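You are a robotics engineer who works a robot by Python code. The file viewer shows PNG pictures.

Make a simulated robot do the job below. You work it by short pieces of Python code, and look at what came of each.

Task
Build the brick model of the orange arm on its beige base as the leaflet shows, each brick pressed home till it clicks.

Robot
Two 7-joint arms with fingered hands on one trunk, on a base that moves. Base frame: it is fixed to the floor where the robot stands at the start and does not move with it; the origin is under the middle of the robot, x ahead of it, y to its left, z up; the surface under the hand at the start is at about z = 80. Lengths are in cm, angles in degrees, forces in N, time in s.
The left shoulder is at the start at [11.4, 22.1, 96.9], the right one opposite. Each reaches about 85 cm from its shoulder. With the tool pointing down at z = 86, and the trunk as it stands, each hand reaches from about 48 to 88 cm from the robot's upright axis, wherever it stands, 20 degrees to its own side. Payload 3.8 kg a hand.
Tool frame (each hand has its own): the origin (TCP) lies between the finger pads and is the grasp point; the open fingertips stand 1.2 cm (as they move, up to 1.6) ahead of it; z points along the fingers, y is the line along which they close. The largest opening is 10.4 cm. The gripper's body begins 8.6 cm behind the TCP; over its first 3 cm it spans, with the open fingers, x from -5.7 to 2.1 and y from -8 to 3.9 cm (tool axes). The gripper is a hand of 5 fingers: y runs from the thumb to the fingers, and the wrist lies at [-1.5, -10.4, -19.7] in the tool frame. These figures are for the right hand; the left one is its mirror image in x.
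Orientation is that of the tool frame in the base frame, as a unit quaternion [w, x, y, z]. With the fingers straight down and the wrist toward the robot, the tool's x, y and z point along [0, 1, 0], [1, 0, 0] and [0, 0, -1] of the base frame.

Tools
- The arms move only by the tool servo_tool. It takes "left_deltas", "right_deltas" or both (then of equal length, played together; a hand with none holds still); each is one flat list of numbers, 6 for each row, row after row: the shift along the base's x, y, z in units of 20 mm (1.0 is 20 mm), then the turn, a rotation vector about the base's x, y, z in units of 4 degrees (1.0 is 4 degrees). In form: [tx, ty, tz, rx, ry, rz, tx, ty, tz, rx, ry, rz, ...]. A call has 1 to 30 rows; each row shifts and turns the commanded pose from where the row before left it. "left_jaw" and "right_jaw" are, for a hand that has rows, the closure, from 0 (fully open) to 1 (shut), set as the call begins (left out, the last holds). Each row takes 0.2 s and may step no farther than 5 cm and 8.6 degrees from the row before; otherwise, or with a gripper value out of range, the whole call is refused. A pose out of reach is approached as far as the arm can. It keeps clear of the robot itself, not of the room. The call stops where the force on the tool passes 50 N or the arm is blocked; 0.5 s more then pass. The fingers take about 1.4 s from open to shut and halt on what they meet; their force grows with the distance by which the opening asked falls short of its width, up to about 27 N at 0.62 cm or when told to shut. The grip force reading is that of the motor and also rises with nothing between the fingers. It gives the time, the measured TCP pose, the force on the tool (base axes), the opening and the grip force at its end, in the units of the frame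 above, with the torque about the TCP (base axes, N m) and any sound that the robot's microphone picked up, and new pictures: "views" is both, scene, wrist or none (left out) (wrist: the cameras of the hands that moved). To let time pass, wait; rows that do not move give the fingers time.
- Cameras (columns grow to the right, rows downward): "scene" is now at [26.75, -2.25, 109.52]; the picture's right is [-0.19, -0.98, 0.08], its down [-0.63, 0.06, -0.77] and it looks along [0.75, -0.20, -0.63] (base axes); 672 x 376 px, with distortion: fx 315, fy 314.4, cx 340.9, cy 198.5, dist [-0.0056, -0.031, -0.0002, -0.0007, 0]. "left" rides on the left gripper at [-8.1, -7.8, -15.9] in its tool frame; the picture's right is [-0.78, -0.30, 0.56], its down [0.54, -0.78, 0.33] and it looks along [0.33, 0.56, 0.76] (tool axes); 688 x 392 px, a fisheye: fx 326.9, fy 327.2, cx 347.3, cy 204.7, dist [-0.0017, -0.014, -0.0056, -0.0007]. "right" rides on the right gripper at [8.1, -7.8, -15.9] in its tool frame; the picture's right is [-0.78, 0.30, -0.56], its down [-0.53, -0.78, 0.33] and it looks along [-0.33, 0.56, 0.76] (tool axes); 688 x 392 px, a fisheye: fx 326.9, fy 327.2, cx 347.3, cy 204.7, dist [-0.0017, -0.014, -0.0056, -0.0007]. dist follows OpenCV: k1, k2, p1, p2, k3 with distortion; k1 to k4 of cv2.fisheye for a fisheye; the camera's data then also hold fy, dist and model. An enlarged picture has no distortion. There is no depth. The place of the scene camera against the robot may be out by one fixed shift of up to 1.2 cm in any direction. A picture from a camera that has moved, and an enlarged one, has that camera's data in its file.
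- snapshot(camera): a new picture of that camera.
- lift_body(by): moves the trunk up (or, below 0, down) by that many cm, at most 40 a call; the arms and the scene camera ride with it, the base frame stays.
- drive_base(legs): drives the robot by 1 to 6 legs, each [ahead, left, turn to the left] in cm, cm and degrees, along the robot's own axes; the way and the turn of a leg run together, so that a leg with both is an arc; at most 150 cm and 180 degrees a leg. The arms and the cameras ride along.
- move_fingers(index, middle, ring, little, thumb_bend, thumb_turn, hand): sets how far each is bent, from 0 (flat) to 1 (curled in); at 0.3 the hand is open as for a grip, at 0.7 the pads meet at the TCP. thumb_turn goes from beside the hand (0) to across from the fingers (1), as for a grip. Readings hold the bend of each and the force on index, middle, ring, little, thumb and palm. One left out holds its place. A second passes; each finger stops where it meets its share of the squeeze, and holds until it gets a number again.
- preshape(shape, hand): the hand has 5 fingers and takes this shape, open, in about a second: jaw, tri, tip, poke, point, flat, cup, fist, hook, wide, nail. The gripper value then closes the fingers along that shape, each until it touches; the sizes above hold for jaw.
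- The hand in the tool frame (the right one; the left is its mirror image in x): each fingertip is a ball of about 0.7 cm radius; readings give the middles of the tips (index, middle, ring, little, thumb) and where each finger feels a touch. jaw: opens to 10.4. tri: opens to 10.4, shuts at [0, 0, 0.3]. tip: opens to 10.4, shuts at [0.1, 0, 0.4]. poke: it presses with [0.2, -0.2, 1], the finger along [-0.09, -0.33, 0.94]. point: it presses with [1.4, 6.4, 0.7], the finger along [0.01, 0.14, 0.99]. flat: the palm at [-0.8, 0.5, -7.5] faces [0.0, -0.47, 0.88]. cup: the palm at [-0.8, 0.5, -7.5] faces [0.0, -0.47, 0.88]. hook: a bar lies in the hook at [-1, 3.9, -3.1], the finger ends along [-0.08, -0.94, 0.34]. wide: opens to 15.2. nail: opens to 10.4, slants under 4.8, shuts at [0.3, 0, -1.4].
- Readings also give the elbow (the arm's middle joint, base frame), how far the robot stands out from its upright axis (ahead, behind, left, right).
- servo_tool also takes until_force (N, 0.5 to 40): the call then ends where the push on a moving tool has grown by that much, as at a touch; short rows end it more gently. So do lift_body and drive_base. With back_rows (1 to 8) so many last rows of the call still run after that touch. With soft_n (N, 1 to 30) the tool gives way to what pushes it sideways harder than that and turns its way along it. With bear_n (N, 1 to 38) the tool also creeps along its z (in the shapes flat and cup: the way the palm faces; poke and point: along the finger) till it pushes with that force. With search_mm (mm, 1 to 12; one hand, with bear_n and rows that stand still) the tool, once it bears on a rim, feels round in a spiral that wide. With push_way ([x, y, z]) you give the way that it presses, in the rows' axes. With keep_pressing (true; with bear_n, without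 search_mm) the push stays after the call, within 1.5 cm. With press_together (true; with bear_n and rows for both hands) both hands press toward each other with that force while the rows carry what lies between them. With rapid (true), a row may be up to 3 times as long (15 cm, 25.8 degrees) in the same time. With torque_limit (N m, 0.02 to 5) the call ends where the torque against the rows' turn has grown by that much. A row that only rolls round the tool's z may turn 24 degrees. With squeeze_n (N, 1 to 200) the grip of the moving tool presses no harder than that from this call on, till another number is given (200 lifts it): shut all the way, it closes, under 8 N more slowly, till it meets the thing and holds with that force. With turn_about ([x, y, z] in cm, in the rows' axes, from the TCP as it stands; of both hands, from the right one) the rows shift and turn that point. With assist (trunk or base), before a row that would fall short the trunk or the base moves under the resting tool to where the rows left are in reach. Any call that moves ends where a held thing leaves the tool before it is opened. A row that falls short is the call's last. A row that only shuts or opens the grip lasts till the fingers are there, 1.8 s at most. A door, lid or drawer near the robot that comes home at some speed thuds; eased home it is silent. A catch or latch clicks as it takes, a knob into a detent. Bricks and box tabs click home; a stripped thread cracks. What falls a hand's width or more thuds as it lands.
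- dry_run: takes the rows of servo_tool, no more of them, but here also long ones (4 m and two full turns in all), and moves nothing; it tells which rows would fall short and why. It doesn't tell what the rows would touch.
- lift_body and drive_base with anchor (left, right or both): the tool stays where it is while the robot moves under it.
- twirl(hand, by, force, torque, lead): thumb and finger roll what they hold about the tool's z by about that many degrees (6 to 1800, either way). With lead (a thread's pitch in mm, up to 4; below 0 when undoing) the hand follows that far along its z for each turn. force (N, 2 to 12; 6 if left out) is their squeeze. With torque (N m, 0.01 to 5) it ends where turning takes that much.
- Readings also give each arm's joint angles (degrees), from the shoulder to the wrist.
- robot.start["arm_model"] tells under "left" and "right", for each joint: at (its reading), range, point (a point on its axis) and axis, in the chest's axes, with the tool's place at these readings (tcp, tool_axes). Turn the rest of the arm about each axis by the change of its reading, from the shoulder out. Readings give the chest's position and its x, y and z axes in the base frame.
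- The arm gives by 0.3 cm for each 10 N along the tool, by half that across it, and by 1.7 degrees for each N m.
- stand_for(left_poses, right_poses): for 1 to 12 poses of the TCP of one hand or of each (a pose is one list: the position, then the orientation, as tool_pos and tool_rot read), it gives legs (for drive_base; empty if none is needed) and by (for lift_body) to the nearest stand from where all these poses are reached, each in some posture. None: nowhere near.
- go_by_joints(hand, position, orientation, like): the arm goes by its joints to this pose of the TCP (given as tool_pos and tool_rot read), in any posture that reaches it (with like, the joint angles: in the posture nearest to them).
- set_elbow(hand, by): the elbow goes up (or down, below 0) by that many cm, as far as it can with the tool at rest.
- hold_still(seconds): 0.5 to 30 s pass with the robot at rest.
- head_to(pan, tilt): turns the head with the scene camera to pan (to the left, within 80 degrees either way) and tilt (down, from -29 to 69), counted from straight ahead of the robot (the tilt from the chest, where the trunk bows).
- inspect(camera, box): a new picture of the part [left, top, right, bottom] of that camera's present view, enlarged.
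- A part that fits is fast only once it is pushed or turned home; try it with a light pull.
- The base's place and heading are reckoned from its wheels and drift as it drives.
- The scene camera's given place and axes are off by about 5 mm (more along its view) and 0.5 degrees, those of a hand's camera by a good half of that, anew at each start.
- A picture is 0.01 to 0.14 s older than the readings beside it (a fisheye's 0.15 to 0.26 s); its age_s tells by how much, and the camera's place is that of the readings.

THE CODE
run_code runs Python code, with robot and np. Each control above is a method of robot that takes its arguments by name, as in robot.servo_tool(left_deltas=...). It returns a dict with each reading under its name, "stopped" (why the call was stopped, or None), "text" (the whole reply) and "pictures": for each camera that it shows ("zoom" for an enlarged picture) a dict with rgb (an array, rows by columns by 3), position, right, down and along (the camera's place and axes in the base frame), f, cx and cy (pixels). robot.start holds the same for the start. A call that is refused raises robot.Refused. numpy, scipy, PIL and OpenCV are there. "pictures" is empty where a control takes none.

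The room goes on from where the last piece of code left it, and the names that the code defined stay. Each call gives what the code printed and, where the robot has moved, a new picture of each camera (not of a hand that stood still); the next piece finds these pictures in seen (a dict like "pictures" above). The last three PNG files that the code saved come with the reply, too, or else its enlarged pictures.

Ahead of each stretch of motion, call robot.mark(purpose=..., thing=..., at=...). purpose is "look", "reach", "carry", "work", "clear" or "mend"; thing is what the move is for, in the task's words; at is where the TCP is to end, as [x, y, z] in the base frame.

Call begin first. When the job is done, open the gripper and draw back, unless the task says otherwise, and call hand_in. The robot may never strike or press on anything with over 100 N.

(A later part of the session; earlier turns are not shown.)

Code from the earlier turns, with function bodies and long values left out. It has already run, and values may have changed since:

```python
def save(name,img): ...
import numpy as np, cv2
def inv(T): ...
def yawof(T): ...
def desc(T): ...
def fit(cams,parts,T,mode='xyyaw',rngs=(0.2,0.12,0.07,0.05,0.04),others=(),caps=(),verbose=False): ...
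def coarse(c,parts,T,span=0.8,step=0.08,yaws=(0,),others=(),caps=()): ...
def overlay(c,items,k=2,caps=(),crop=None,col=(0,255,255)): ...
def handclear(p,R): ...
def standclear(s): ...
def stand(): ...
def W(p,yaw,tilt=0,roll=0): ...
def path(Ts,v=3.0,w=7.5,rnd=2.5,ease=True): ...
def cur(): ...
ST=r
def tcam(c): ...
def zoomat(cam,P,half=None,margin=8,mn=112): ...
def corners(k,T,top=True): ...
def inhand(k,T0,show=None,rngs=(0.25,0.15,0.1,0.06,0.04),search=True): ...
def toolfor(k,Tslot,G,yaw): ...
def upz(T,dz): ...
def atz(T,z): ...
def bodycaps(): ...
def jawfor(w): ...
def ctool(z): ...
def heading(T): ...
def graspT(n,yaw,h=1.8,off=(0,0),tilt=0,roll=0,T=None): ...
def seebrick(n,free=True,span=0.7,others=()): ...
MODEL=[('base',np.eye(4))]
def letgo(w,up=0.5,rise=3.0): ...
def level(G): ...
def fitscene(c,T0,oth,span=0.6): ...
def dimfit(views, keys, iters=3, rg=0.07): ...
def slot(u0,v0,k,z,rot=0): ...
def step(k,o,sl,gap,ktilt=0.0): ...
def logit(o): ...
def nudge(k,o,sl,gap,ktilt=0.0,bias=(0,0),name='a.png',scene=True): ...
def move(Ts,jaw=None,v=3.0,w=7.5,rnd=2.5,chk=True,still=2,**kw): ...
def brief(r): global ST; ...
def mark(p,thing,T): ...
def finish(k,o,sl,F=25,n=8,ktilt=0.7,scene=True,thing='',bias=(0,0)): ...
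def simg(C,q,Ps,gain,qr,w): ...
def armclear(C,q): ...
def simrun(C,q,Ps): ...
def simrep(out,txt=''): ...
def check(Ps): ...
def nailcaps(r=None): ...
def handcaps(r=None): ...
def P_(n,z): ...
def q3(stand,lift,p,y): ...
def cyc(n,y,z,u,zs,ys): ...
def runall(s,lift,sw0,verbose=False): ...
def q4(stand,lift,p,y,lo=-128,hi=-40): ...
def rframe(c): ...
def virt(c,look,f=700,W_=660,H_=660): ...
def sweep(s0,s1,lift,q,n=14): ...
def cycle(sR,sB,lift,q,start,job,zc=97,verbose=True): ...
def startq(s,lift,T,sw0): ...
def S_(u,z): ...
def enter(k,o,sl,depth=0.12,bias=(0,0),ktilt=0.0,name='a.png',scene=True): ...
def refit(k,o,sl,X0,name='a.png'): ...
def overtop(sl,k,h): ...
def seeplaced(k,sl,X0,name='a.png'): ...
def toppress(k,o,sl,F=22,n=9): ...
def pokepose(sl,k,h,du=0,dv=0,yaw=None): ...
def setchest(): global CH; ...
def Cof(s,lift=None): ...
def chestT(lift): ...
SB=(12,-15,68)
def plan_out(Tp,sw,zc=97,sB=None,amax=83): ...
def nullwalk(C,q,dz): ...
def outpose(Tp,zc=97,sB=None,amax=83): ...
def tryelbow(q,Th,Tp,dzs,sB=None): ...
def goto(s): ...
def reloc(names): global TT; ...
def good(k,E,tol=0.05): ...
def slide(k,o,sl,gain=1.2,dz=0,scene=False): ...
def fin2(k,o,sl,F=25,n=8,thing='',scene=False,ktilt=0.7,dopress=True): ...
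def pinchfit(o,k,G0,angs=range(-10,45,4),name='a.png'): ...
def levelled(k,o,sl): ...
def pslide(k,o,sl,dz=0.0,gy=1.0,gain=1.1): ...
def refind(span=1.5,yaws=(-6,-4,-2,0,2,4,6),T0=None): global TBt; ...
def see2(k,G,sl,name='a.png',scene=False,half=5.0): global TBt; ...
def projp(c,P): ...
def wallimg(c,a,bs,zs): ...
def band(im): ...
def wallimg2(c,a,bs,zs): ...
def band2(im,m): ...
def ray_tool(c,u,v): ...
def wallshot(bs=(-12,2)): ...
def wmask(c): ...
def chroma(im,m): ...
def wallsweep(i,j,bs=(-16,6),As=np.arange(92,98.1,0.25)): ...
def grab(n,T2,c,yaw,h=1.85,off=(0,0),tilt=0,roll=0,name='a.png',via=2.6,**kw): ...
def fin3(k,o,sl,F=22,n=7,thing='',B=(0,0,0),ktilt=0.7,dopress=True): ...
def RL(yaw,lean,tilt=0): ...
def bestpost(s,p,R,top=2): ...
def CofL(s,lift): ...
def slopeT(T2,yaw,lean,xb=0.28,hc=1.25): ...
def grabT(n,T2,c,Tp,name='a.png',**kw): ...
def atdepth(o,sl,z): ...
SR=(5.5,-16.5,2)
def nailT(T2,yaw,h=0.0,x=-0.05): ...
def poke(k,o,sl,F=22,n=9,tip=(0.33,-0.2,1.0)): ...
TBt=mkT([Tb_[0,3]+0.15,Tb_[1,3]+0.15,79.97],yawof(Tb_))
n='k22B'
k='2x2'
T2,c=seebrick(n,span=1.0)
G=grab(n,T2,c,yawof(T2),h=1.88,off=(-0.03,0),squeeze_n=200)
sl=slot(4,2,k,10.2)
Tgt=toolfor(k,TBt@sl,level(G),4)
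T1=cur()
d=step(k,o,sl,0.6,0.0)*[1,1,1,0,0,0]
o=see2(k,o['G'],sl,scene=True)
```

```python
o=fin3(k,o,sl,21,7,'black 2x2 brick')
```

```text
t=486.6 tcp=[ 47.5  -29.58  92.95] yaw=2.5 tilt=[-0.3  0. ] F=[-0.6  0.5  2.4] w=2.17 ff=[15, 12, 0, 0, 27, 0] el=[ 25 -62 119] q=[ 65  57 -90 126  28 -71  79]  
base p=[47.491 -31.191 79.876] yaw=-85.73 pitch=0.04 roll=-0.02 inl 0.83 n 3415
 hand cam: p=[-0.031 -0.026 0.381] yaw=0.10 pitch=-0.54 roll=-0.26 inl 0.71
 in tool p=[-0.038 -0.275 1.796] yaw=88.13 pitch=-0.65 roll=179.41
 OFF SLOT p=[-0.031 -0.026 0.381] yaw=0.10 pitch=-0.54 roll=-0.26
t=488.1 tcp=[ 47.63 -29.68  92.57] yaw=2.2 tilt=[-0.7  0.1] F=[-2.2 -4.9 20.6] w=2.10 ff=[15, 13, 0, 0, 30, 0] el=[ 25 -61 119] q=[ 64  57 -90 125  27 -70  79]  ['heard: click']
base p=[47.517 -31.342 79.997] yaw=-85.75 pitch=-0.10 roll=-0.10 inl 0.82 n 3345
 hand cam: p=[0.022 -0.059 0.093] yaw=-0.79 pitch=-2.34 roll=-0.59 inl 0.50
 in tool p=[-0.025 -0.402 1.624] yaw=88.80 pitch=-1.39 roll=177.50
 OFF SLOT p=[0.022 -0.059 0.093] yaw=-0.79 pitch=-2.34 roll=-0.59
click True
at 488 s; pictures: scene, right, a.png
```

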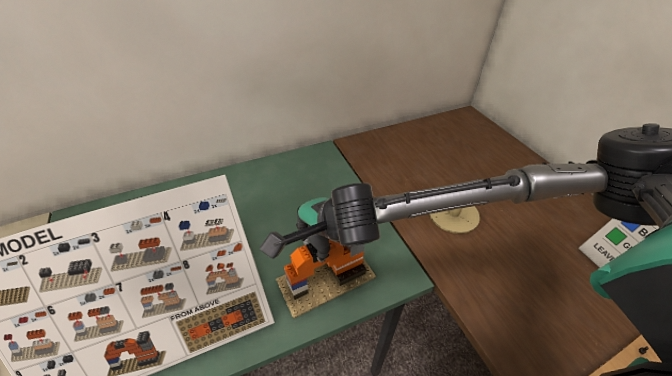

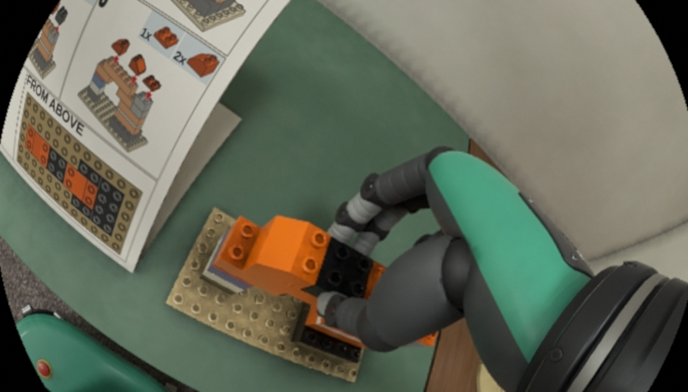

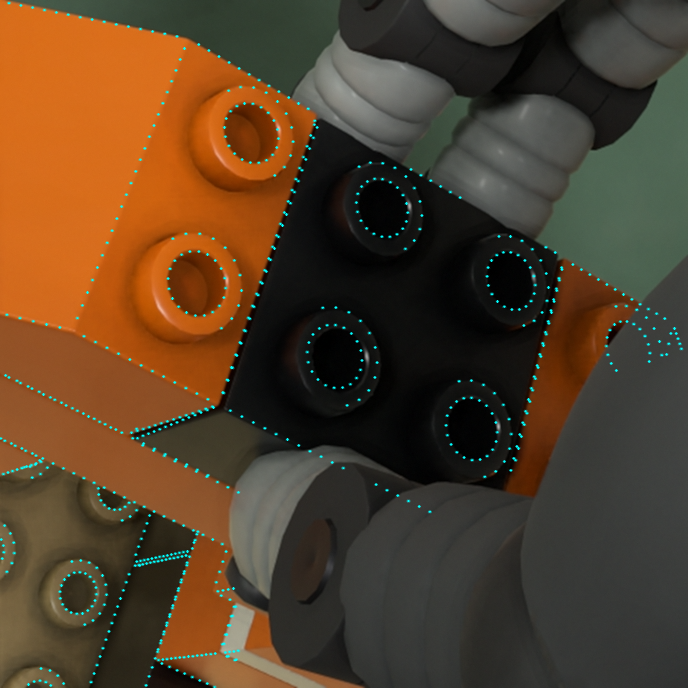

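```python
MODEL.append((k,sl))
mark('clear','black 2x2 brick',upz(cur(),4))
letgo(4.8,up=1.0,rise=3.0)
q=np.array(ST['right_joint angles'],float); C=Cof(stand())
n='k24C'; k='2x4'; Tp=graspT(n,-1,1.85); print(handclear(Tp[:3,3],Tp[:3,:3]))
for s in [(12,-15,58),SB,(12,-12,68),(12,-12,62)]:
    To,Th=outpose(Tp,zc=95.5,sB=s)
    out=simrun(C,q,path([cur(),upz(cur(),0.6),To])); simrep(out,'out %s %s %.0f %s'%(s,np.round(To[:3,3],1),heading(To),np.round(standclear(s),1)))
    tryelbow(out[-1][0],Th,Tp,(0,2),sB=s)
```

```text
t=489.6 tcp=[ 47.56 -29.62  95.59] yaw=2.6 tilt=[-0.1 -0.1] F=[ 0.4  0.7 -0.1] w=4.83 ff=[0, 0, 0, 0, 0, 0] el=[ 25 -62 120] q=[ 67  58 -87 128  32 -73  77]  
(13.590843722866111, 2.1229831565561907)
out (12, -15, 58) [ 61.2 -65.4  95.5] -58 [11.2  2.6 10.5] err 0.00 arm-leaflet 20.7 lowest 110 body 10.6 joint margin 16 (j4) dq 6 end q=[ 70  64 -79  79  45 -72  84] el=[ 23 -64 122]
elbow +0 sweep [11. 13.  3.] err 0.00 arm-leaflet 4.3 lowest 97 body 9.7 joint margin 43 (j6) dq 6 end q=[ 60  49 -83  52  42 -53  85] el=[ 58 -20 116]
elbow +2 sweep [12. 13.  3.] err 0.02 arm-leaflet 5.9 lowest 97 body 9.8 joint margin 46 (j6) dq 6 end q=[ 67  49 -98  52  49 -50  89] el=[ 59 -19 118]
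out (12, -15, 68) [ 52.  -74.3  95.5] -68 [ 8.4  3.5 11.3] err 0.00 arm-leaflet 20.7 lowest 110 body 10.6 joint margin 15 (j4) dq 5 end q=[ 67  81 -81  89  48 -69  90] el=[ 15 -67 124]
elbow +0 sweep [12. 13.  3.] err 0.00 arm-leaflet 7.6 lowest 97 body 11.2 joint margin 46 (j6) dq 6 end q=[ 57  66 -87  65  44 -51  94] el=[ 61 -20 119]
elbow +2 sweep [12. 13.  3.] err 0.01 arm-leaflet 9.0 lowest 97 body 11.2 joint margin 27 (j3) dq 6 end q=[  78   64 -120   65   54  -45  102] el=[ 62 -18 122]
out (12, -12, 68) [ 49.2 -75.5  95.5] -68 [ 9.5  3.5 14.3] err 0.00 arm-leaflet 20.7 lowest 110 body 10.6 joint margin 14 (j4) dq 5 end q=[ 66  86 -82  93  48 -67  90] el=[ 13 -68 126]
elbow +0 sweep [12. 13.  4.] err 0.00 arm-leaflet 8.2 lowest 97 body 11.6 joint margin 48 (j6) dq 5 end q=[ 56  71 -89  70  44 -50  97] el=[ 62 -19 120]
elbow +2 sweep [12. 13.  4.] err 0.00 arm-leaflet 9.9 lowest 97 body 11.3 joint margin 1 (j3) dq 6 end q=[  94   64 -146   70   57  -38  110] el=[ 62 -15 125]
out (12, -12, 62) [ 55.1 -70.6  95.5] -62 [11.6  2.9 13.8] err 0.00 arm-leaflet 20.7 lowest 110 body 10.6 joint margin 15 (j4) dq 5 end q=[ 68  76 -81  88  46 -70  87] el=[ 17 -67 124]
elbow +0 sweep [12. 12.  4.] err 0.00 arm-leaflet 6.5 lowest 97 body 10.9 joint margin 45 (j6) dq 6 end q=[ 58  62 -86  64  43 -52  91] el=[ 60 -20 118]
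elbow +2 sweep [12. 12.  4.] err 0.01 arm-leaflet 8.1 lowest 97 body 10.9 joint margin 39 (j3) dq 6 end q=[  72   61 -108   64   50  -47   97] el=[ 61 -19 121]
at 490 s; pictures: scene, right
```

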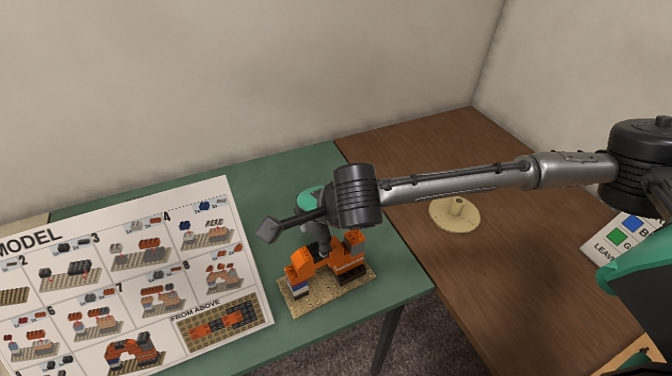

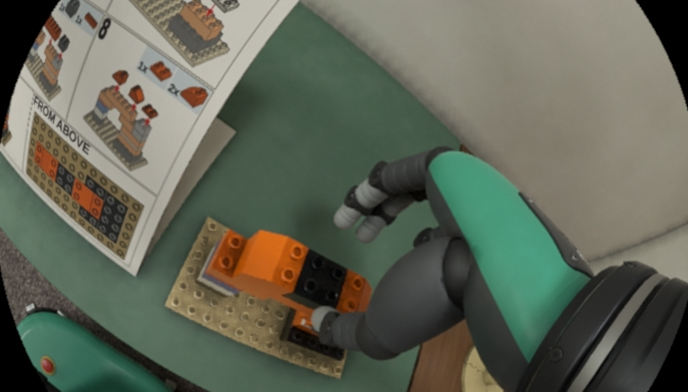

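```python
SE=(12,-14,65); mark('reach','black 2x4 brick',Tp)
To,Th=outpose(Tp,zc=95.5,sB=SE,amax=82)
move([upz(cur(),0.6),To],jaw=jawfor(5.0),still=0)
q=np.array(ST['right_joint angles'],float); tryelbow(q,Th,Tp,(0,),sB=SE)
sw=sweep(tuple(stand()),SE,27,q)[0]; assert sw.min()>3
z=robot.inspect(camera='scene',box=[260,210,400,330])['pictures']['zoom']; save('b.png',z['rgb'])
goto(SE)
reloc(['k24C'])
Tp=graspT(n,-1,1.85)
move([upz(Tp,3.5)],still=3)
T2,c=seebrick(n)
save('a.png',overlay(c,[(k,T2)],k=1))
```

```text
rows 17 hand-leaflet 9.1 hand-wall 32.5 | ok | err 0.00 arm-leaflet 20.7 lowest 110 body 10.6 joint margin 15 (j4) dq 5 end q=[ 67  79 -81  90  46 -71  90] el=[ 16 -67 124]
t=493.3 tcp=[ 53.52 -71.44  95.48] yaw=-64.8 tilt=[0.1 0.4] F=[0.  0.4 0.4] w=5.00 ff=[0, 0, 0, 0, 0, 0] el=[ 16 -67 124] q=[ 67  79 -81  90  46 -70  90]  
elbow +0 sweep [12. 12.  4.] err 0.00 arm-leaflet 6.8 lowest 97 body 11.0 joint margin 44 (j6) dq 6 end q=[ 57  63 -86  64  43 -52  92] el=[ 61 -20 118]
t=496.7 tcp=[82.22  5.85 95.56] yaw=-0.3 tilt=[-0.1  0.4] F=[0.3 0.3 0.6] w=5.00 ff=[0, 0, 0, 0, 0, 0] el=[ 62 -26 124] q=[ 66  79 -81  90  46 -70  90]  
stand [ 12.59 -13.41  65.48] [ 9.3  2.6 12.6]
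reloc score 0.48 inl 0.95 shift [-0.    0.03 -0.02] yaw 0.37
rows 6 hand-leaflet 11.6 hand-wall 2.1 | ok | err 0.00 arm-leaflet 8.9 lowest 100 body 11.4 joint margin 45 (j6) dq 5 end q=[ 59  69 -85  71  44 -55  91] el=[ 61 -22 120]
t=499.3 tcp=[85.52  5.46 85.29] yaw=-0.8 tilt=[-0.2 -0. ] F=[-0.4  0.5  0.6] w=5.00 ff=[0, 0, 0, 0, 0, 0] el=[ 61 -22 120] q=[ 58  69 -83  71  44 -56  91]  
k24C seen: score 0.49 p=[85.695 5.387 79.887] yaw=-90.98 pitch=0.00 roll=0.00 inl 0.87 n 484 | from map [ 0.04 -0.   -0.08] -0.0 | in tool [0.07 0.14 5.24]
at 499 s; pictures: scene, right, left, b.png, a.png
```

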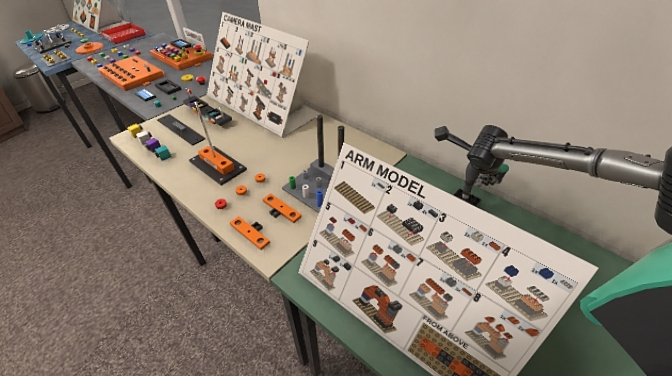

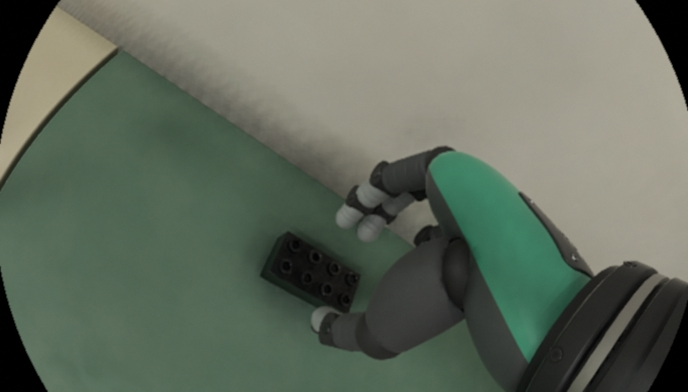

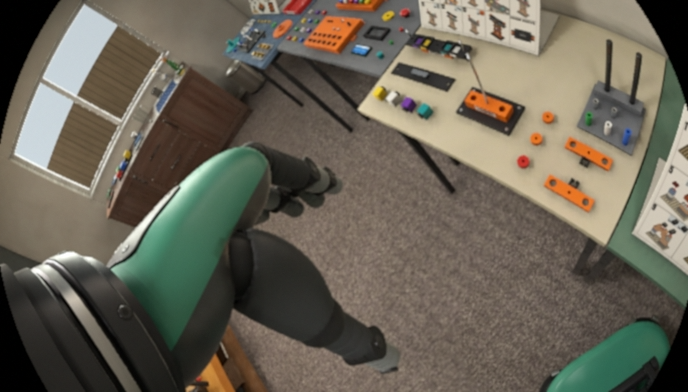

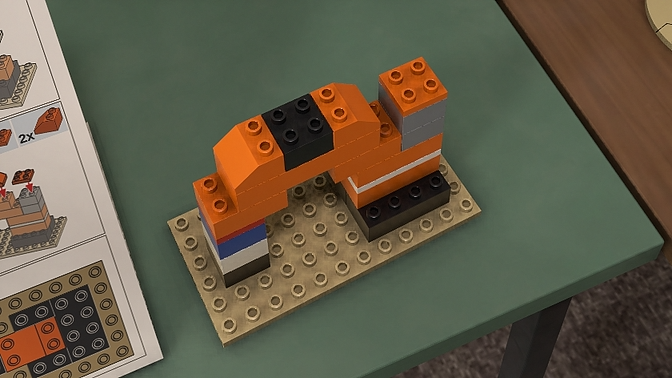

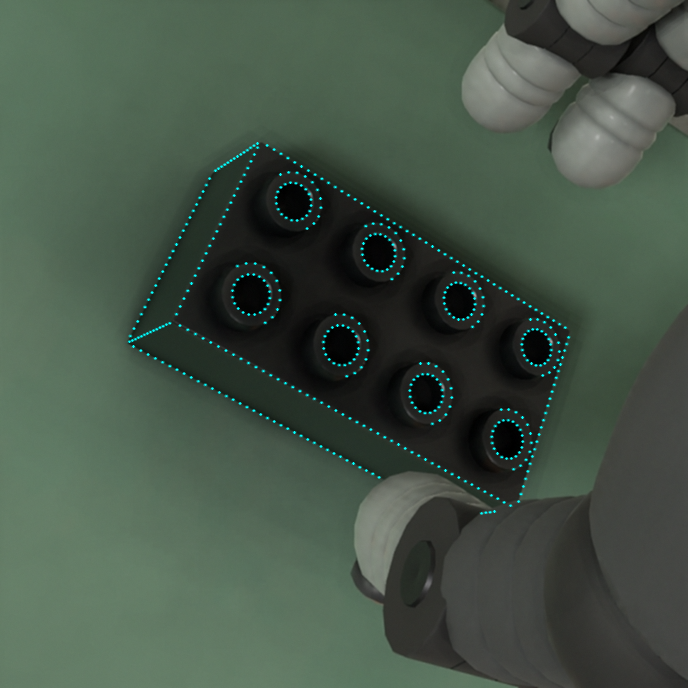

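```python
G=grab(n,T2,c,yawof(T2)+90,h=1.85,squeeze_n=200)
sl=slot(9,1,k,10.83,90); print(desc(sl),desc(MODEL[-2][1]))
q=np.array(ST['right_joint angles'],float); s=tuple(stand()); T1=cur()
for yy in (94,-86):
  Tgt=toolfor(k,TBt@sl,level(G),yy); print(desc(Tgt),heading(Tgt))
  for Th in [W([80,3,94],15),W([80,3,94],45)]:
    out=simrun(Cof(s),q,path([T1,upz(T1,4),Th])); simrep(out,'retreat'); q2=out[-1][0]
    way=[W([49,-46,96],heading(Tgt)*0.85),atz(Tgt,95.8),upz(Tgt,1.6)]
    for s2 in [SR,(7,-18,10),(8,-18,20)]:
        sw,Te=sweep(s,s2,27,q2); out=simrun(Cof(s2),q2,path([Te]+way)); simrep(out,'  place %s %s %s'%(s2,np.round(Te[:3,3]),np.round(sw)))
```

```text
t=500.6 tcp=[85.64  5.52 81.95] yaw=-1.3 tilt=[0.1 0.2] F=[ 0.   0.4 -0.5] w=5.00 ff=[0, 0, 0, 0, 0, 0] el=[ 61 -20 118] q=[ 55  64 -83  64  43 -52  92]  
t=502.1 tcp=[85.66  5.55 81.98] yaw=-1.3 tilt=[0.2 0.3] F=[ 1.  -0.1  0.8] w=2.86 ff=[10, 10, 0, 0, 20, 0] el=[ 61 -20 118] q=[ 55  64 -83  65  43 -52  92]  
held inl 0.74 | in tool p=[-0.142 -0.356 1.920] yaw=178.24 pitch=0.22 roll=-179.92 [[0.95, 1.28, 0.28], [-0.89, 1.42, 0.28], None, None, [0.04, -1.8, 0.27]]
p=[6.400 0.000 11.440] yaw=90.00 pitch=0.00 roll=0.00 p=[6.400 0.000 10.810] yaw=0.00 pitch=0.00 roll=0.00
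p=[47.833 -37.375 93.357] yaw=-177.52 pitch=0.00 roll=-180.00 92.48435021580028
retreat err 0.01 arm-leaflet 7.2 lowest 97 body 11.2 joint margin 43 (j4) dq 8 end q=[ 60  90 -80 101  45 -57  82] el=[ 61 -30 126]
  place (5.5, -16.5, 2) [ 50. -70.  94.] [9. 9. 7.] err 0.00 arm-leaflet 26.5 lowest 109 body 11.3 joint margin 36 (j4) dq 13 end q=[ 64  67 -77 100 112 -62 -69] el=[ 22 -64 121]
  place (7, -18, 10) [ 59. -64.  94.] [9. 9. 7.] err 0.00 arm-leaflet 26.5 lowest 109 body 12.1 joint margin 33 (j4) dq 14 end q=[ 63  81 -80 111 114 -55 -67] el=[ 24 -66 124]
  place (8, -18, 20) [ 67. -55.  94.] [ 9. 10.  7.] err 0.01 arm-leaflet 26.5 lowest 109 body 12.1 joint margin 24 (j4) dq 19 end q=[ 64  99 -87 120 119 -47 -71] el=[ 26 -66 128]
retreat err 0.01 arm-leaflet 7.2 lowest 97 body 11.2 joint margin 46 (j4) dq 10 end q=[ 59  95 -82  98  63 -34  42] el=[ 60 -32 127]
  place (5.5, -16.5, 2) [ 50. -70.  94.] [12.  8.  6.] err 0.00 arm-leaflet 26.5 lowest 109 body 11.3 joint margin 42 (j4) dq 12 end q=[ 66  67 -79 100 113 -62 -70] el=[ 22 -64 122]
  place (7, -18, 10) [ 59. -64.  94.] [12.  8.  6.] err 0.00 arm-leaflet 26.5 lowest 109 body 12.1 joint margin 33 (j4) dq 13 end q=[ 65  81 -82 111 114 -55 -67] el=[ 24 -66 124]
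  place (8, -18, 20) [ 67. -55.  94.] [12.  8.  6.] err 0.01 arm-leaflet 26.5 lowest 109 body 12.1 joint margin 24 (j4) dq 16 end q=[ 67  99 -89 120 119 -48 -71] el=[ 26 -66 128]
p=[48.148 -38.073 93.357] yaw=2.48 pitch=0.00 roll=180.00 -87.51564978419974
retreat err 0.01 arm-leaflet 7.2 lowest 97 body 11.2 joint margin 43 (j4) dq 8 end q=[ 60  90 -80 101  45 -57  82] el=[ 61 -30 126]
  place (5.5, -16.5, 2) [ 50. -70.  94.] [9. 9. 7.] err 0.01 arm-leaflet 11.8 lowest 109 body 9.4 joint margin 0 (j6) dq 10 end q=[  74   45  -90  108   57 -115  151] el=[ 31 -56 120]
  place (7, -18, 10) [ 59. -64.  94.] [9. 9. 7.] err 0.01 arm-leaflet 11.8 lowest 109 body 10.3 joint margin 0 (j6) dq 11 end q=[  75   54  -94  117   62 -115  160] el=[ 35 -58 122]
  place (8, -18, 20) [ 67. -55.  94.] [ 9. 10.  7.] err 0.01 arm-leaflet 11.8 lowest 109 body 11.5 joint margin 0 (j6) dq 10 end q=[  70   69  -90  127   63 -114  166] el=[ 38 -59 122]
retreat err 0.01 arm-leaflet 7.2 lowest 97 body 11.2 joint margin 46 (j4) dq 10 end q=[ 59  95 -82  98  63 -34  42] el=[ 60 -32 127]
  place (5.5, -16.5, 2) [ 50. -70.  94.] [12.  8.  6.] err 0.02 arm-leaflet 11.8 lowest 109 body 9.4 joint margin 0 (j6) dq 15 end q=[  74   45  -90  108   57 -115  151] el=[ 31 -56 120]
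  place (7, -18, 10) [ 59. -64.  94.] [12.  8.  6.] err 0.01 arm-leaflet 11.8 lowest 109 body 10.3 joint margin 0 (j6) dq 14 end q=[  75   54  -93  117   61 -115  160] el=[ 35 -58 121]
  place (8, -18, 20) [ 67. -55.  94.] [12.  8.  6.] err 0.01 arm-leaflet 11.8 lowest 109 body 11.4 joint margin 0 (j6) dq 14 end q=[  68   69  -88  127   62 -115  166] el=[ 38 -59 122]
at 502 s; pictures: scene, right, a.png
```

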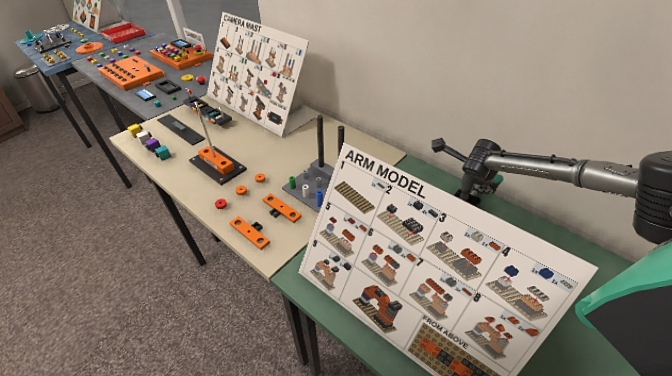

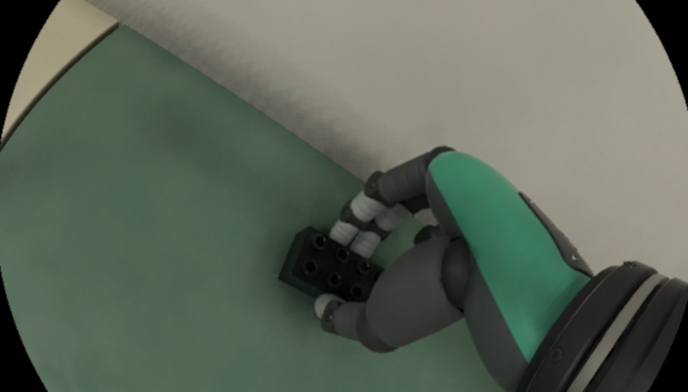

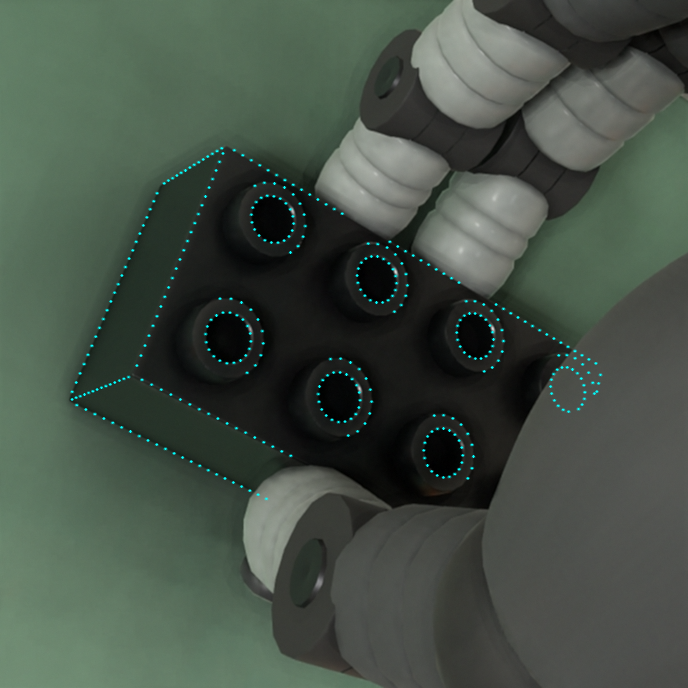

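```python
SF=(6.5,-17.5,7)
Tgt=toolfor(k,TBt@sl,level(G),94); mark('carry','black 2x4 brick',Tgt)
move([upz(T1,4),W([80,3,94],42)],still=2)
z0=zoomat('right',corners(k,cur()@G),margin=12)
Th,info,c2=inhand(k,ctool(z0)@G); G=inv(ctool(c2['raw']))@Th; print(info['inl'],desc(G))
q=np.array(ST['right_joint angles'],float); sw,Te=sweep(tuple(stand()),SF,27,q); print(sw); assert sw.min()>4
goto(SF)
Tgt=toolfor(k,TBt@sl,level(G),94)
move([W([49,-46,96],80),atz(Tgt,96),upz(Tgt,1.7)],still=3)
o=see2(k,G,sl,scene=True)
```

```text
rows 10 hand-leaflet 8.1 hand-wall 2.1 | ok | err 0.00 arm-leaflet 6.9 lowest 97 body 11.1 joint margin 47 (j4) dq 9 end q=[ 59  93 -81  97  61 -36  46] el=[ 60 -32 127]
t=504.6 tcp=[80.07  3.07 93.94] yaw=42.1 tilt=[-0.  -0.1] F=[ 0.   0.5 -0.6] w=2.35 ff=[12, 13, 0, 0, 25, 0] el=[ 60 -32 127] q=[ 57  93 -79  97  60 -35  46]  
0.83 p=[-0.249 -0.250 1.904] yaw=179.22 pitch=1.31 roll=179.66
[11.72  8.49  5.54]
t=507.7 tcp=[ 55.31 -67.72  93.96] yaw=-16.8 tilt=[0. 0.] F=[ 0.3 -0.4 -0.7] w=2.35 ff=[12, 12, 0, 0, 24, 0] el=[ 15 -69 127] q=[ 57  93 -79  97  60 -35  46]  
stand [  5.99 -18.24   6.11] [11.2 12.7 13.1]
rows 19 hand-leaflet 14.3 hand-wall 32.4 | ok | err 0.00 arm-leaflet 26.6 lowest 109 body 11.7 joint margin 38 (j4) dq 13 end q=[ 63  73 -77 105 113 -59 -68] el=[ 23 -66 123]
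t=512.5 tcp=[ 47.6  -37.39  94.92] yaw=93.4 tilt=[-0.1 -0.1] F=[ 0.7 -0.6 -0.2] w=2.21 ff=[12, 12, 0, 0, 25, 0] el=[ 23 -65 123] q=[ 60  73 -75 106 112 -59 -68]  
base p=[47.188 -31.035 80.051] yaw=-85.33 pitch=-0.18 roll=0.15 inl 0.83 n 4191
 hand cam: p=[0.282 -0.222 1.612] yaw=0.21 pitch=-2.19 roll=-0.77 inl 0.82
 scene: model inl 0.89 n 4189 s 0.54 off [ 0.11 -0.01  0.1 ], brick points 357 both inl 0.88
 in tool p=[-0.315 -0.259 1.909] yaw=178.58 pitch=2.17 roll=178.95
 OFF SLOT p=[0.284 -0.220 1.615] yaw=0.17 pitch=-2.12 roll=-0.70
at 513 s; pictures: scene, right, left, a.png
```

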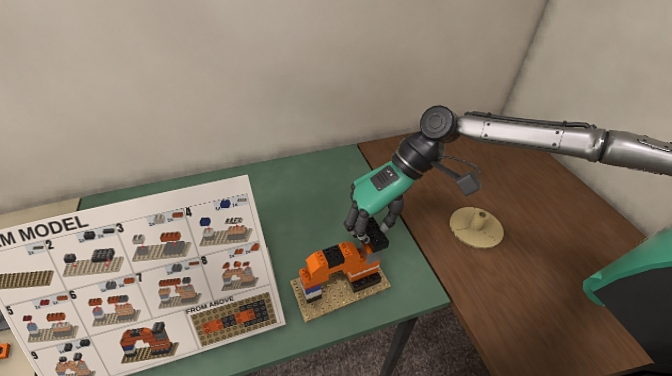

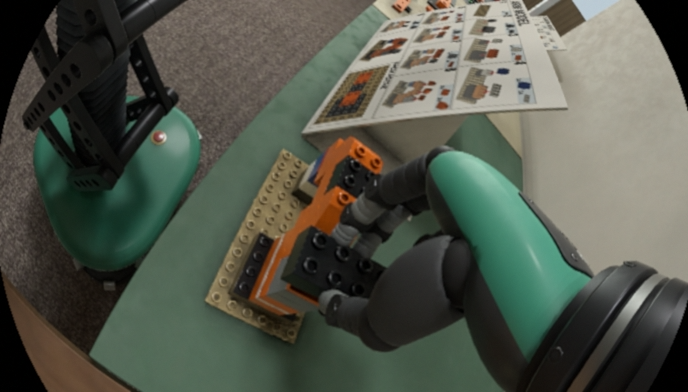

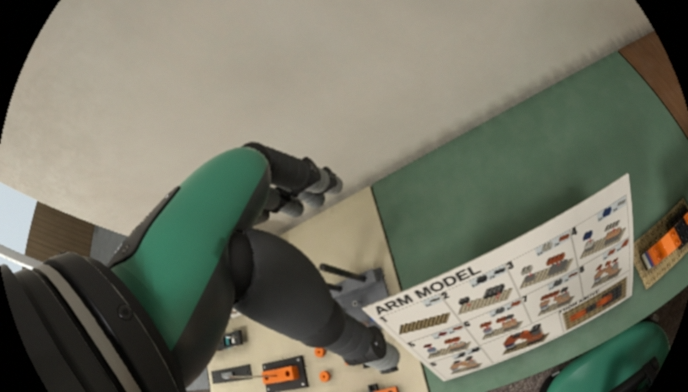

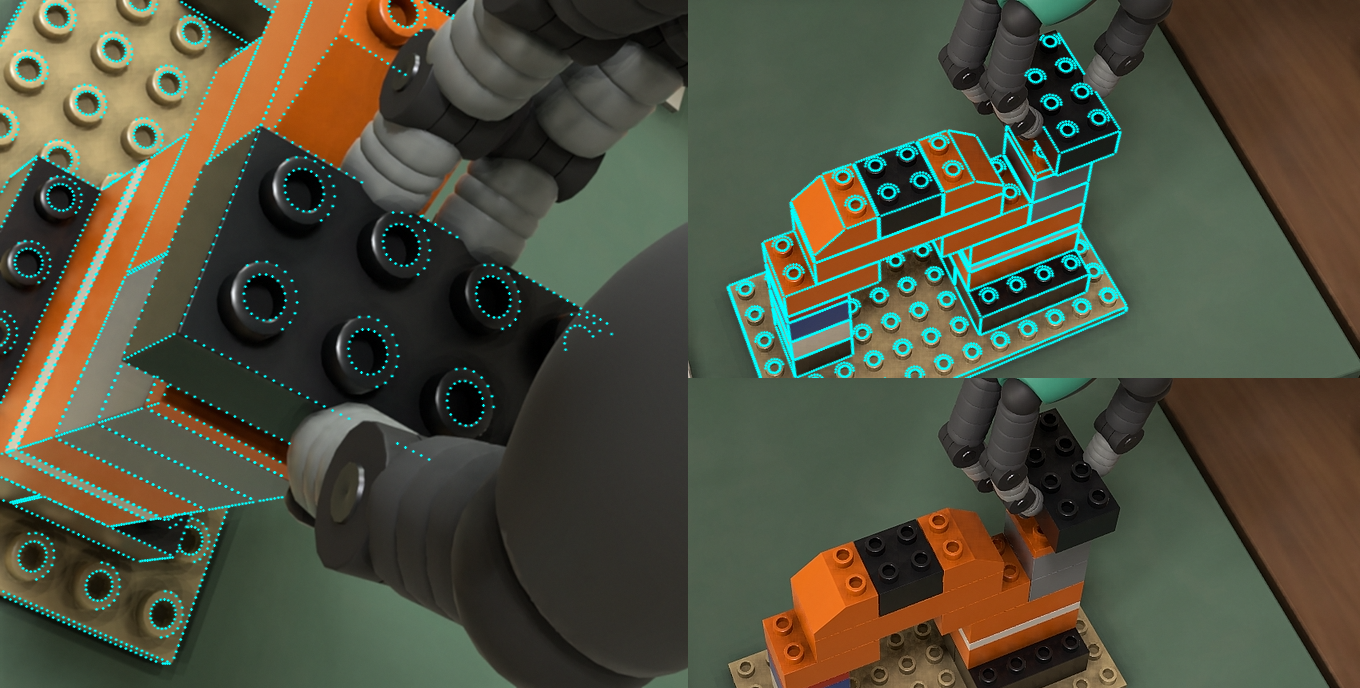

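```python
mark('work','black 2x4 brick',upz(cur(),-1.6))
o=nudge(k,o,sl,0.62,ktilt=0.9,scene=True)
```

```text
t=513.6 tcp=[ 47.22 -37.34  94.07] yaw=93.3 tilt=[-0.9  1.7] F=[-0.  -0.5  0. ] w=2.20 ff=[13, 12, 0, 0, 25, 0] el=[ 24 -65 122] q=[ 60  72 -76 104 113 -59 -69]  
base p=[47.162 -30.936 80.019] yaw=-85.28 pitch=-0.18 roll=0.03 inl 0.85 n 3728
 hand cam: p=[-0.064 -0.084 0.627] yaw=0.19 pitch=-0.52 roll=0.16 inl 0.81
 scene: model inl 0.89 n 4133 s 0.55 off [ 0.01  0.09 -0.  ], brick points 362 both inl 0.86
 in tool p=[-0.314 -0.261 1.891] yaw=178.55 pitch=2.16 roll=179.13
 OFF SLOT p=[-0.060 -0.079 0.623] yaw=0.21 pitch=-0.47 roll=0.20
at 514 s; pictures: scene, right, a.png
```

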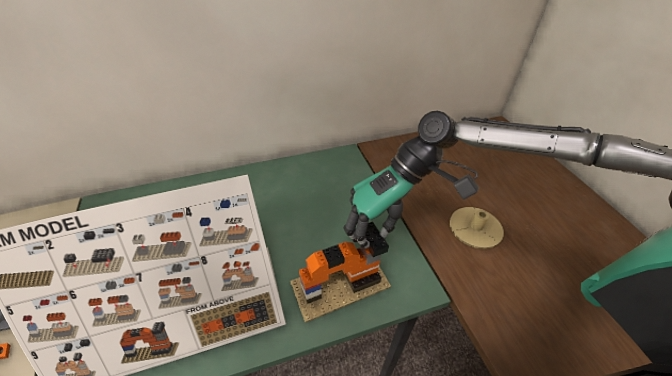

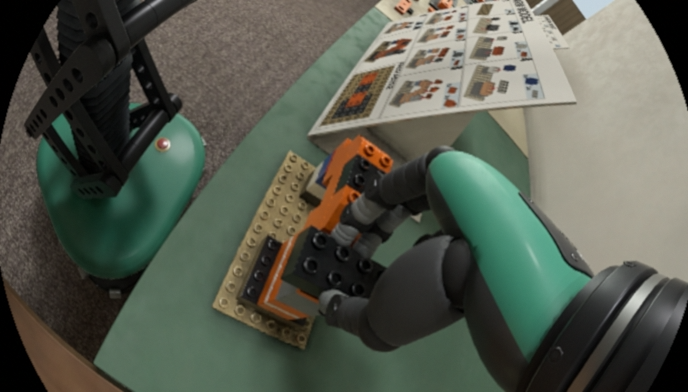

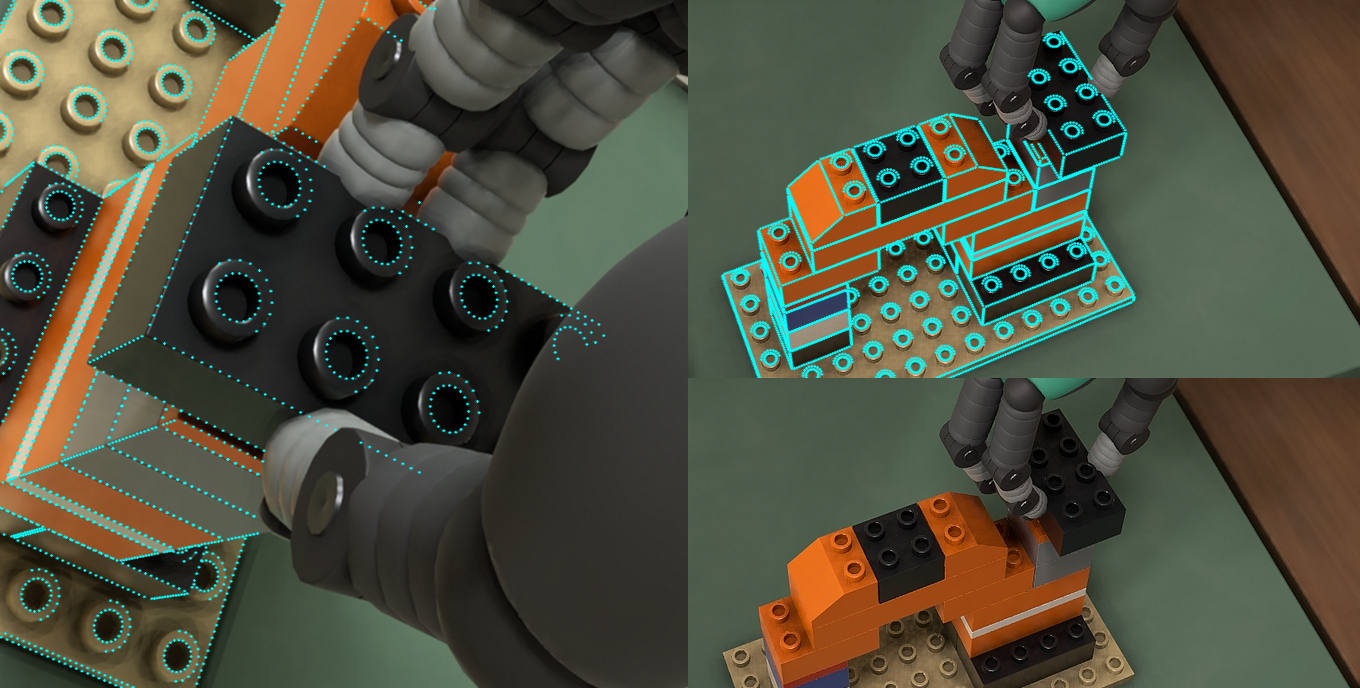

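```python
o=fin3(k,o,sl,21,7,'black 2x4 brick')
```

```text
t=514.9 tcp=[ 47.37 -37.23  93.87] yaw=93.3 tilt=[-0.9  1.6] F=[-1.  -1.4  2.9] w=2.21 ff=[13, 12, 0, 0, 26, 0] el=[ 23 -65 122] q=[ 59  72 -76 104 113 -59 -69]  
base p=[47.079 -31.116 80.010] yaw=-85.24 pitch=-0.24 roll=0.03 inl 0.83 n 3702
 hand cam: p=[-0.012 -0.018 0.350] yaw=-0.51 pitch=-0.60 roll=0.09 inl 0.82
 in tool p=[-0.289 -0.276 1.867] yaw=179.12 pitch=2.22 roll=179.07
 OFF SLOT p=[-0.012 -0.018 0.350] yaw=-0.51 pitch=-0.60 roll=0.09
t=516.5 tcp=[ 47.48 -37.26  93.25] yaw=93.3 tilt=[-0.7  1.3] F=[-1.4 -0.9 19. ] w=2.30 ff=[13, 14, 0, 0, 28, 0] el=[ 23 -65 122] q=[ 58  71 -76 103 113 -58 -70]  ['heard: click']
base p=[47.313 -31.023 79.983] yaw=-85.32 pitch=-0.19 roll=0.11 inl 0.85 n 3757
 hand cam: p=[-0.002 -0.012 -0.010] yaw=-0.57 pitch=-0.30 roll=-0.25 inl 0.83
 in tool p=[-0.281 -0.321 1.745] yaw=179.10 pitch=1.60 roll=178.71
 OFF SLOT p=[-0.002 -0.012 -0.010] yaw=-0.57 pitch=-0.30 roll=-0.25
click True
at 517 s; pictures: scene, right, a.png
```

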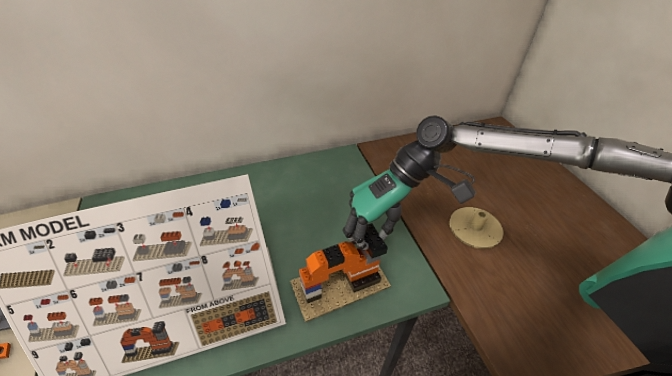

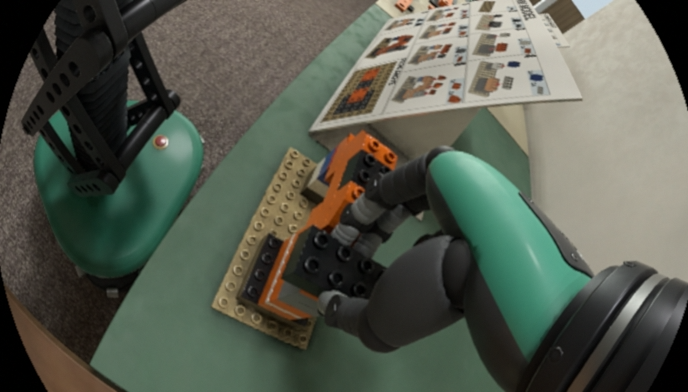

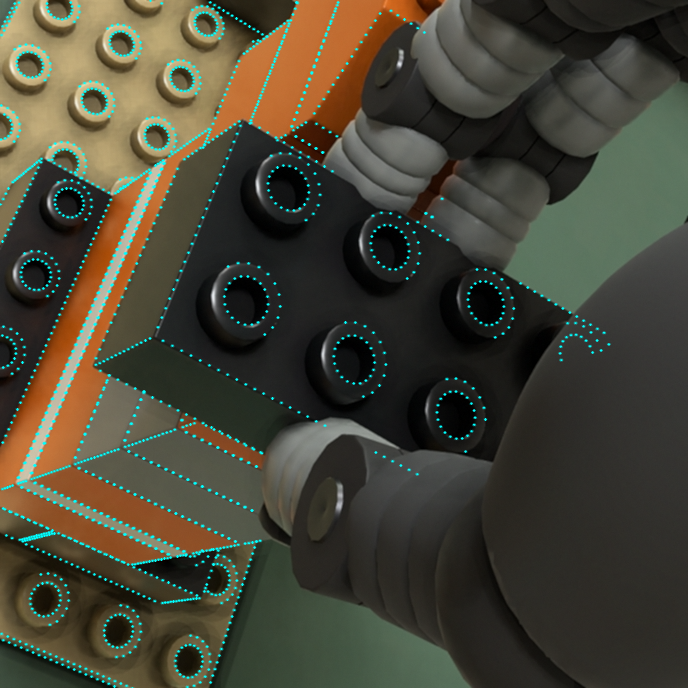

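```python
MODEL.append((k,sl))
Tend=W([45,-52,104],80)
mark('clear','black 2x4 brick',Tend)
letgo(4.2,up=0.95,rise=3.4)
move([upz(cur(),2),Tend],jaw=0.0,still=3)
z=robot.inspect(camera='scene',box=[275,205,405,330])['pictures']['zoom']; save('a.png',z['rgb'])
z2=robot.inspect(camera='scene',box=[100,285,295,376])['pictures']['zoom']; save('b.png',z2['rgb'])
P=np.vstack([corners(kk,TBt@Tq) for kk,Tq in MODEL]); z3=zoomat('right',P,margin=6); c3=tcam(z3); c3['caps']=bodycaps()
T,s_=coarse(c3,MODEL,TBt,span=0.8,step=0.08,yaws=(-2,0,2),caps=c3['caps']); T,info=fit(c3,MODEL,T,'6'); print(info['inl'],desc(T))
save('c.png',np.hstack([z3['rgb'],overlay(c3,[(kk,T@Tq) for kk,Tq in MODEL],k=1)]))
for kk,Tq in MODEL: print(kk,desc(Tq))
```

```text
t=518.1 tcp=[ 47.22 -37.41  96.65] yaw=93.3 tilt=[-0.7  1.6] F=[-0.8 -0.4 -0.2] w=4.31 ff=[0, 0, 0, 0, 0, 0] el=[ 23 -66 123] q=[ 61  74 -73 106 114 -62 -66]  
rows 8 hand-leaflet 14.6 hand-wall 38.6 | ok | err 0.00 arm-leaflet 27.1 lowest 111 body 11.7 joint margin 35 (j4) dq 5 end q=[ 62  98 -70 107 127 -67 -74] el=[ 13 -69 129]
t=520.6 tcp=[ 44.97 -51.87 104.06] yaw=79.9 tilt=[-0.1  0.2] F=[-0.4 -0.3  0.5] w=10.01 ff=[0, 0, 0, 0, 0, 0] el=[ 13 -69 129] q=[ 60  98 -68 108 127 -66 -74]  
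0.83 p=[47.187 -31.339 80.065] yaw=-85.70 pitch=-0.29 roll=0.05
base p=[0.000 0.000 0.000] yaw=0.00 pitch=0.00 roll=0.00
2x2 p=[-6.400 0.000 0.610] yaw=0.00 pitch=0.00 roll=0.00
2x4 p=[4.800 1.600 0.610] yaw=0.00 pitch=0.00 roll=0.00
2x4 p=[4.800 -1.600 0.610] yaw=0.00 pitch=0.00 roll=0.00
2x2 p=[-6.400 0.000 2.510] yaw=0.00 pitch=0.00 roll=0.00
2x4 p=[4.800 0.000 2.520] yaw=0.00 pitch=0.00 roll=0.00
p2x4 p=[4.800 0.000 4.460] yaw=0.00 pitch=0.00 roll=0.00
2x2 p=[-6.400 0.000 4.430] yaw=0.00 pitch=0.00 roll=0.00
2x4 p=[4.800 0.000 5.090] yaw=0.00 pitch=0.00 roll=0.00
p2x2 p=[-6.400 0.000 6.340] yaw=0.00 pitch=0.00 roll=0.00
2x3 p=[-5.600 0.000 6.980] yaw=0.00 pitch=0.00 roll=0.00
2x3 p=[2.400 0.000 6.990] yaw=0.00 pitch=0.00 roll=0.00
2x2 p=[6.400 0.000 6.990] yaw=0.00 pitch=0.00 roll=0.00
2x6 p=[-1.600 0.000 8.900] yaw=0.00 pitch=0.00 roll=0.00
2x2 p=[6.400 0.000 8.900] yaw=0.00 pitch=0.00 roll=0.00
slope p=[1.600 0.000 10.810] yaw=180.00 pitch=0.00 roll=0.00
slope p=[-4.800 0.000 10.810] yaw=0.00 pitch=0.00 roll=0.00
p2x2 p=[6.400 0.000 10.810] yaw=0.00 pitch=0.00 roll=0.00
2x2 p=[-1.600 0.000 10.810] yaw=0.00 pitch=0.00 roll=0.00
2x4 p=[6.400 0.000 11.440] yaw=90.00 pitch=0.00 roll=0.00
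at 521 s; pictures: scene, right, a.png, b.png, c.png
```

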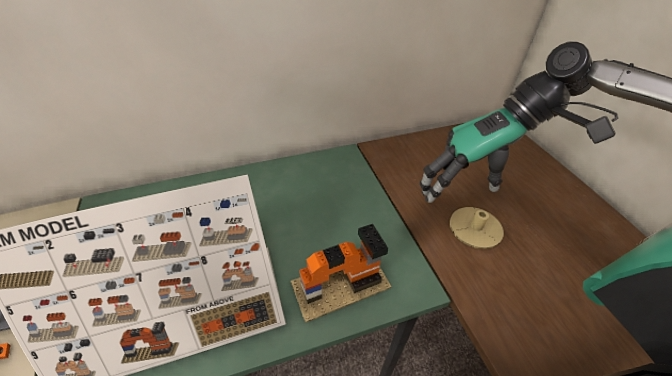

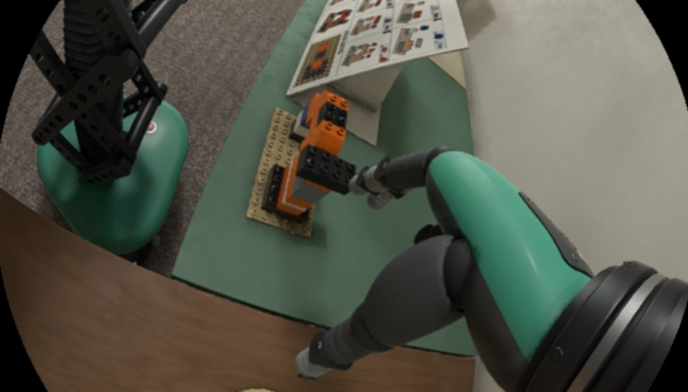

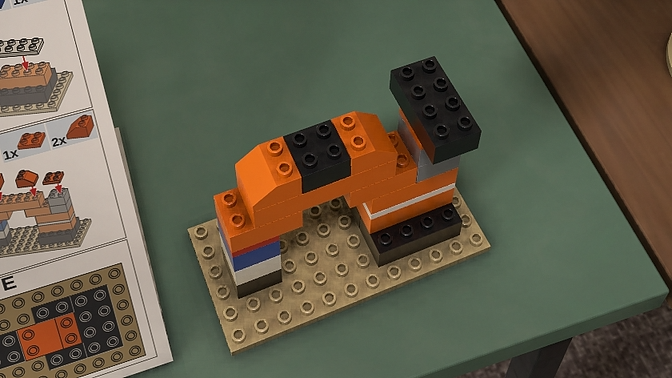

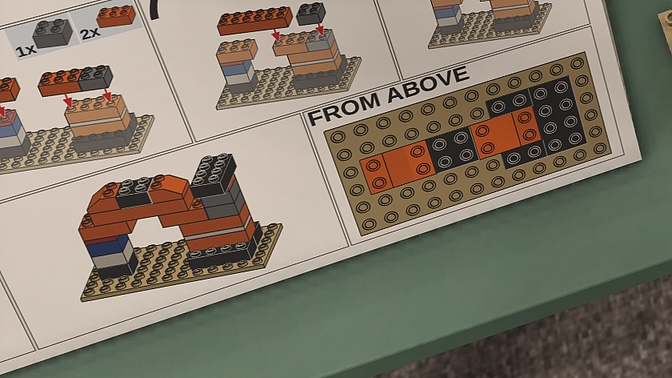

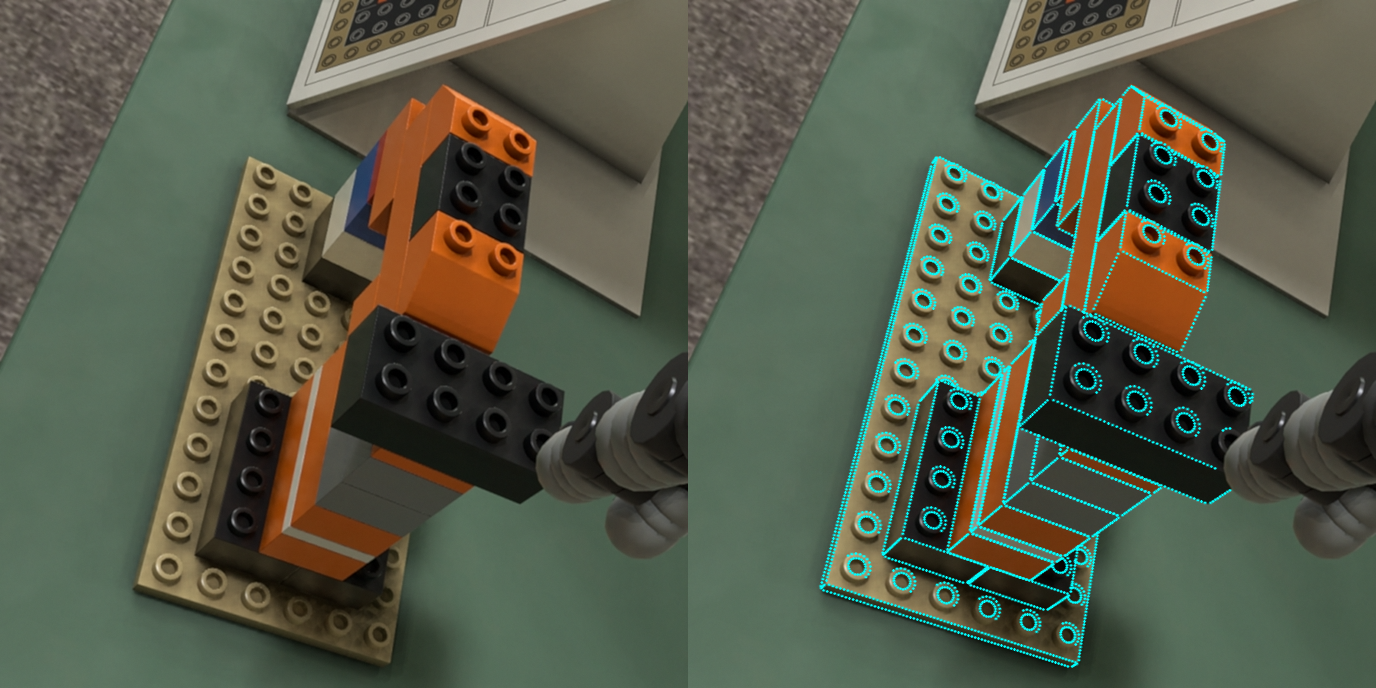

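Request:
hand_in()

```text
Handed in.
```

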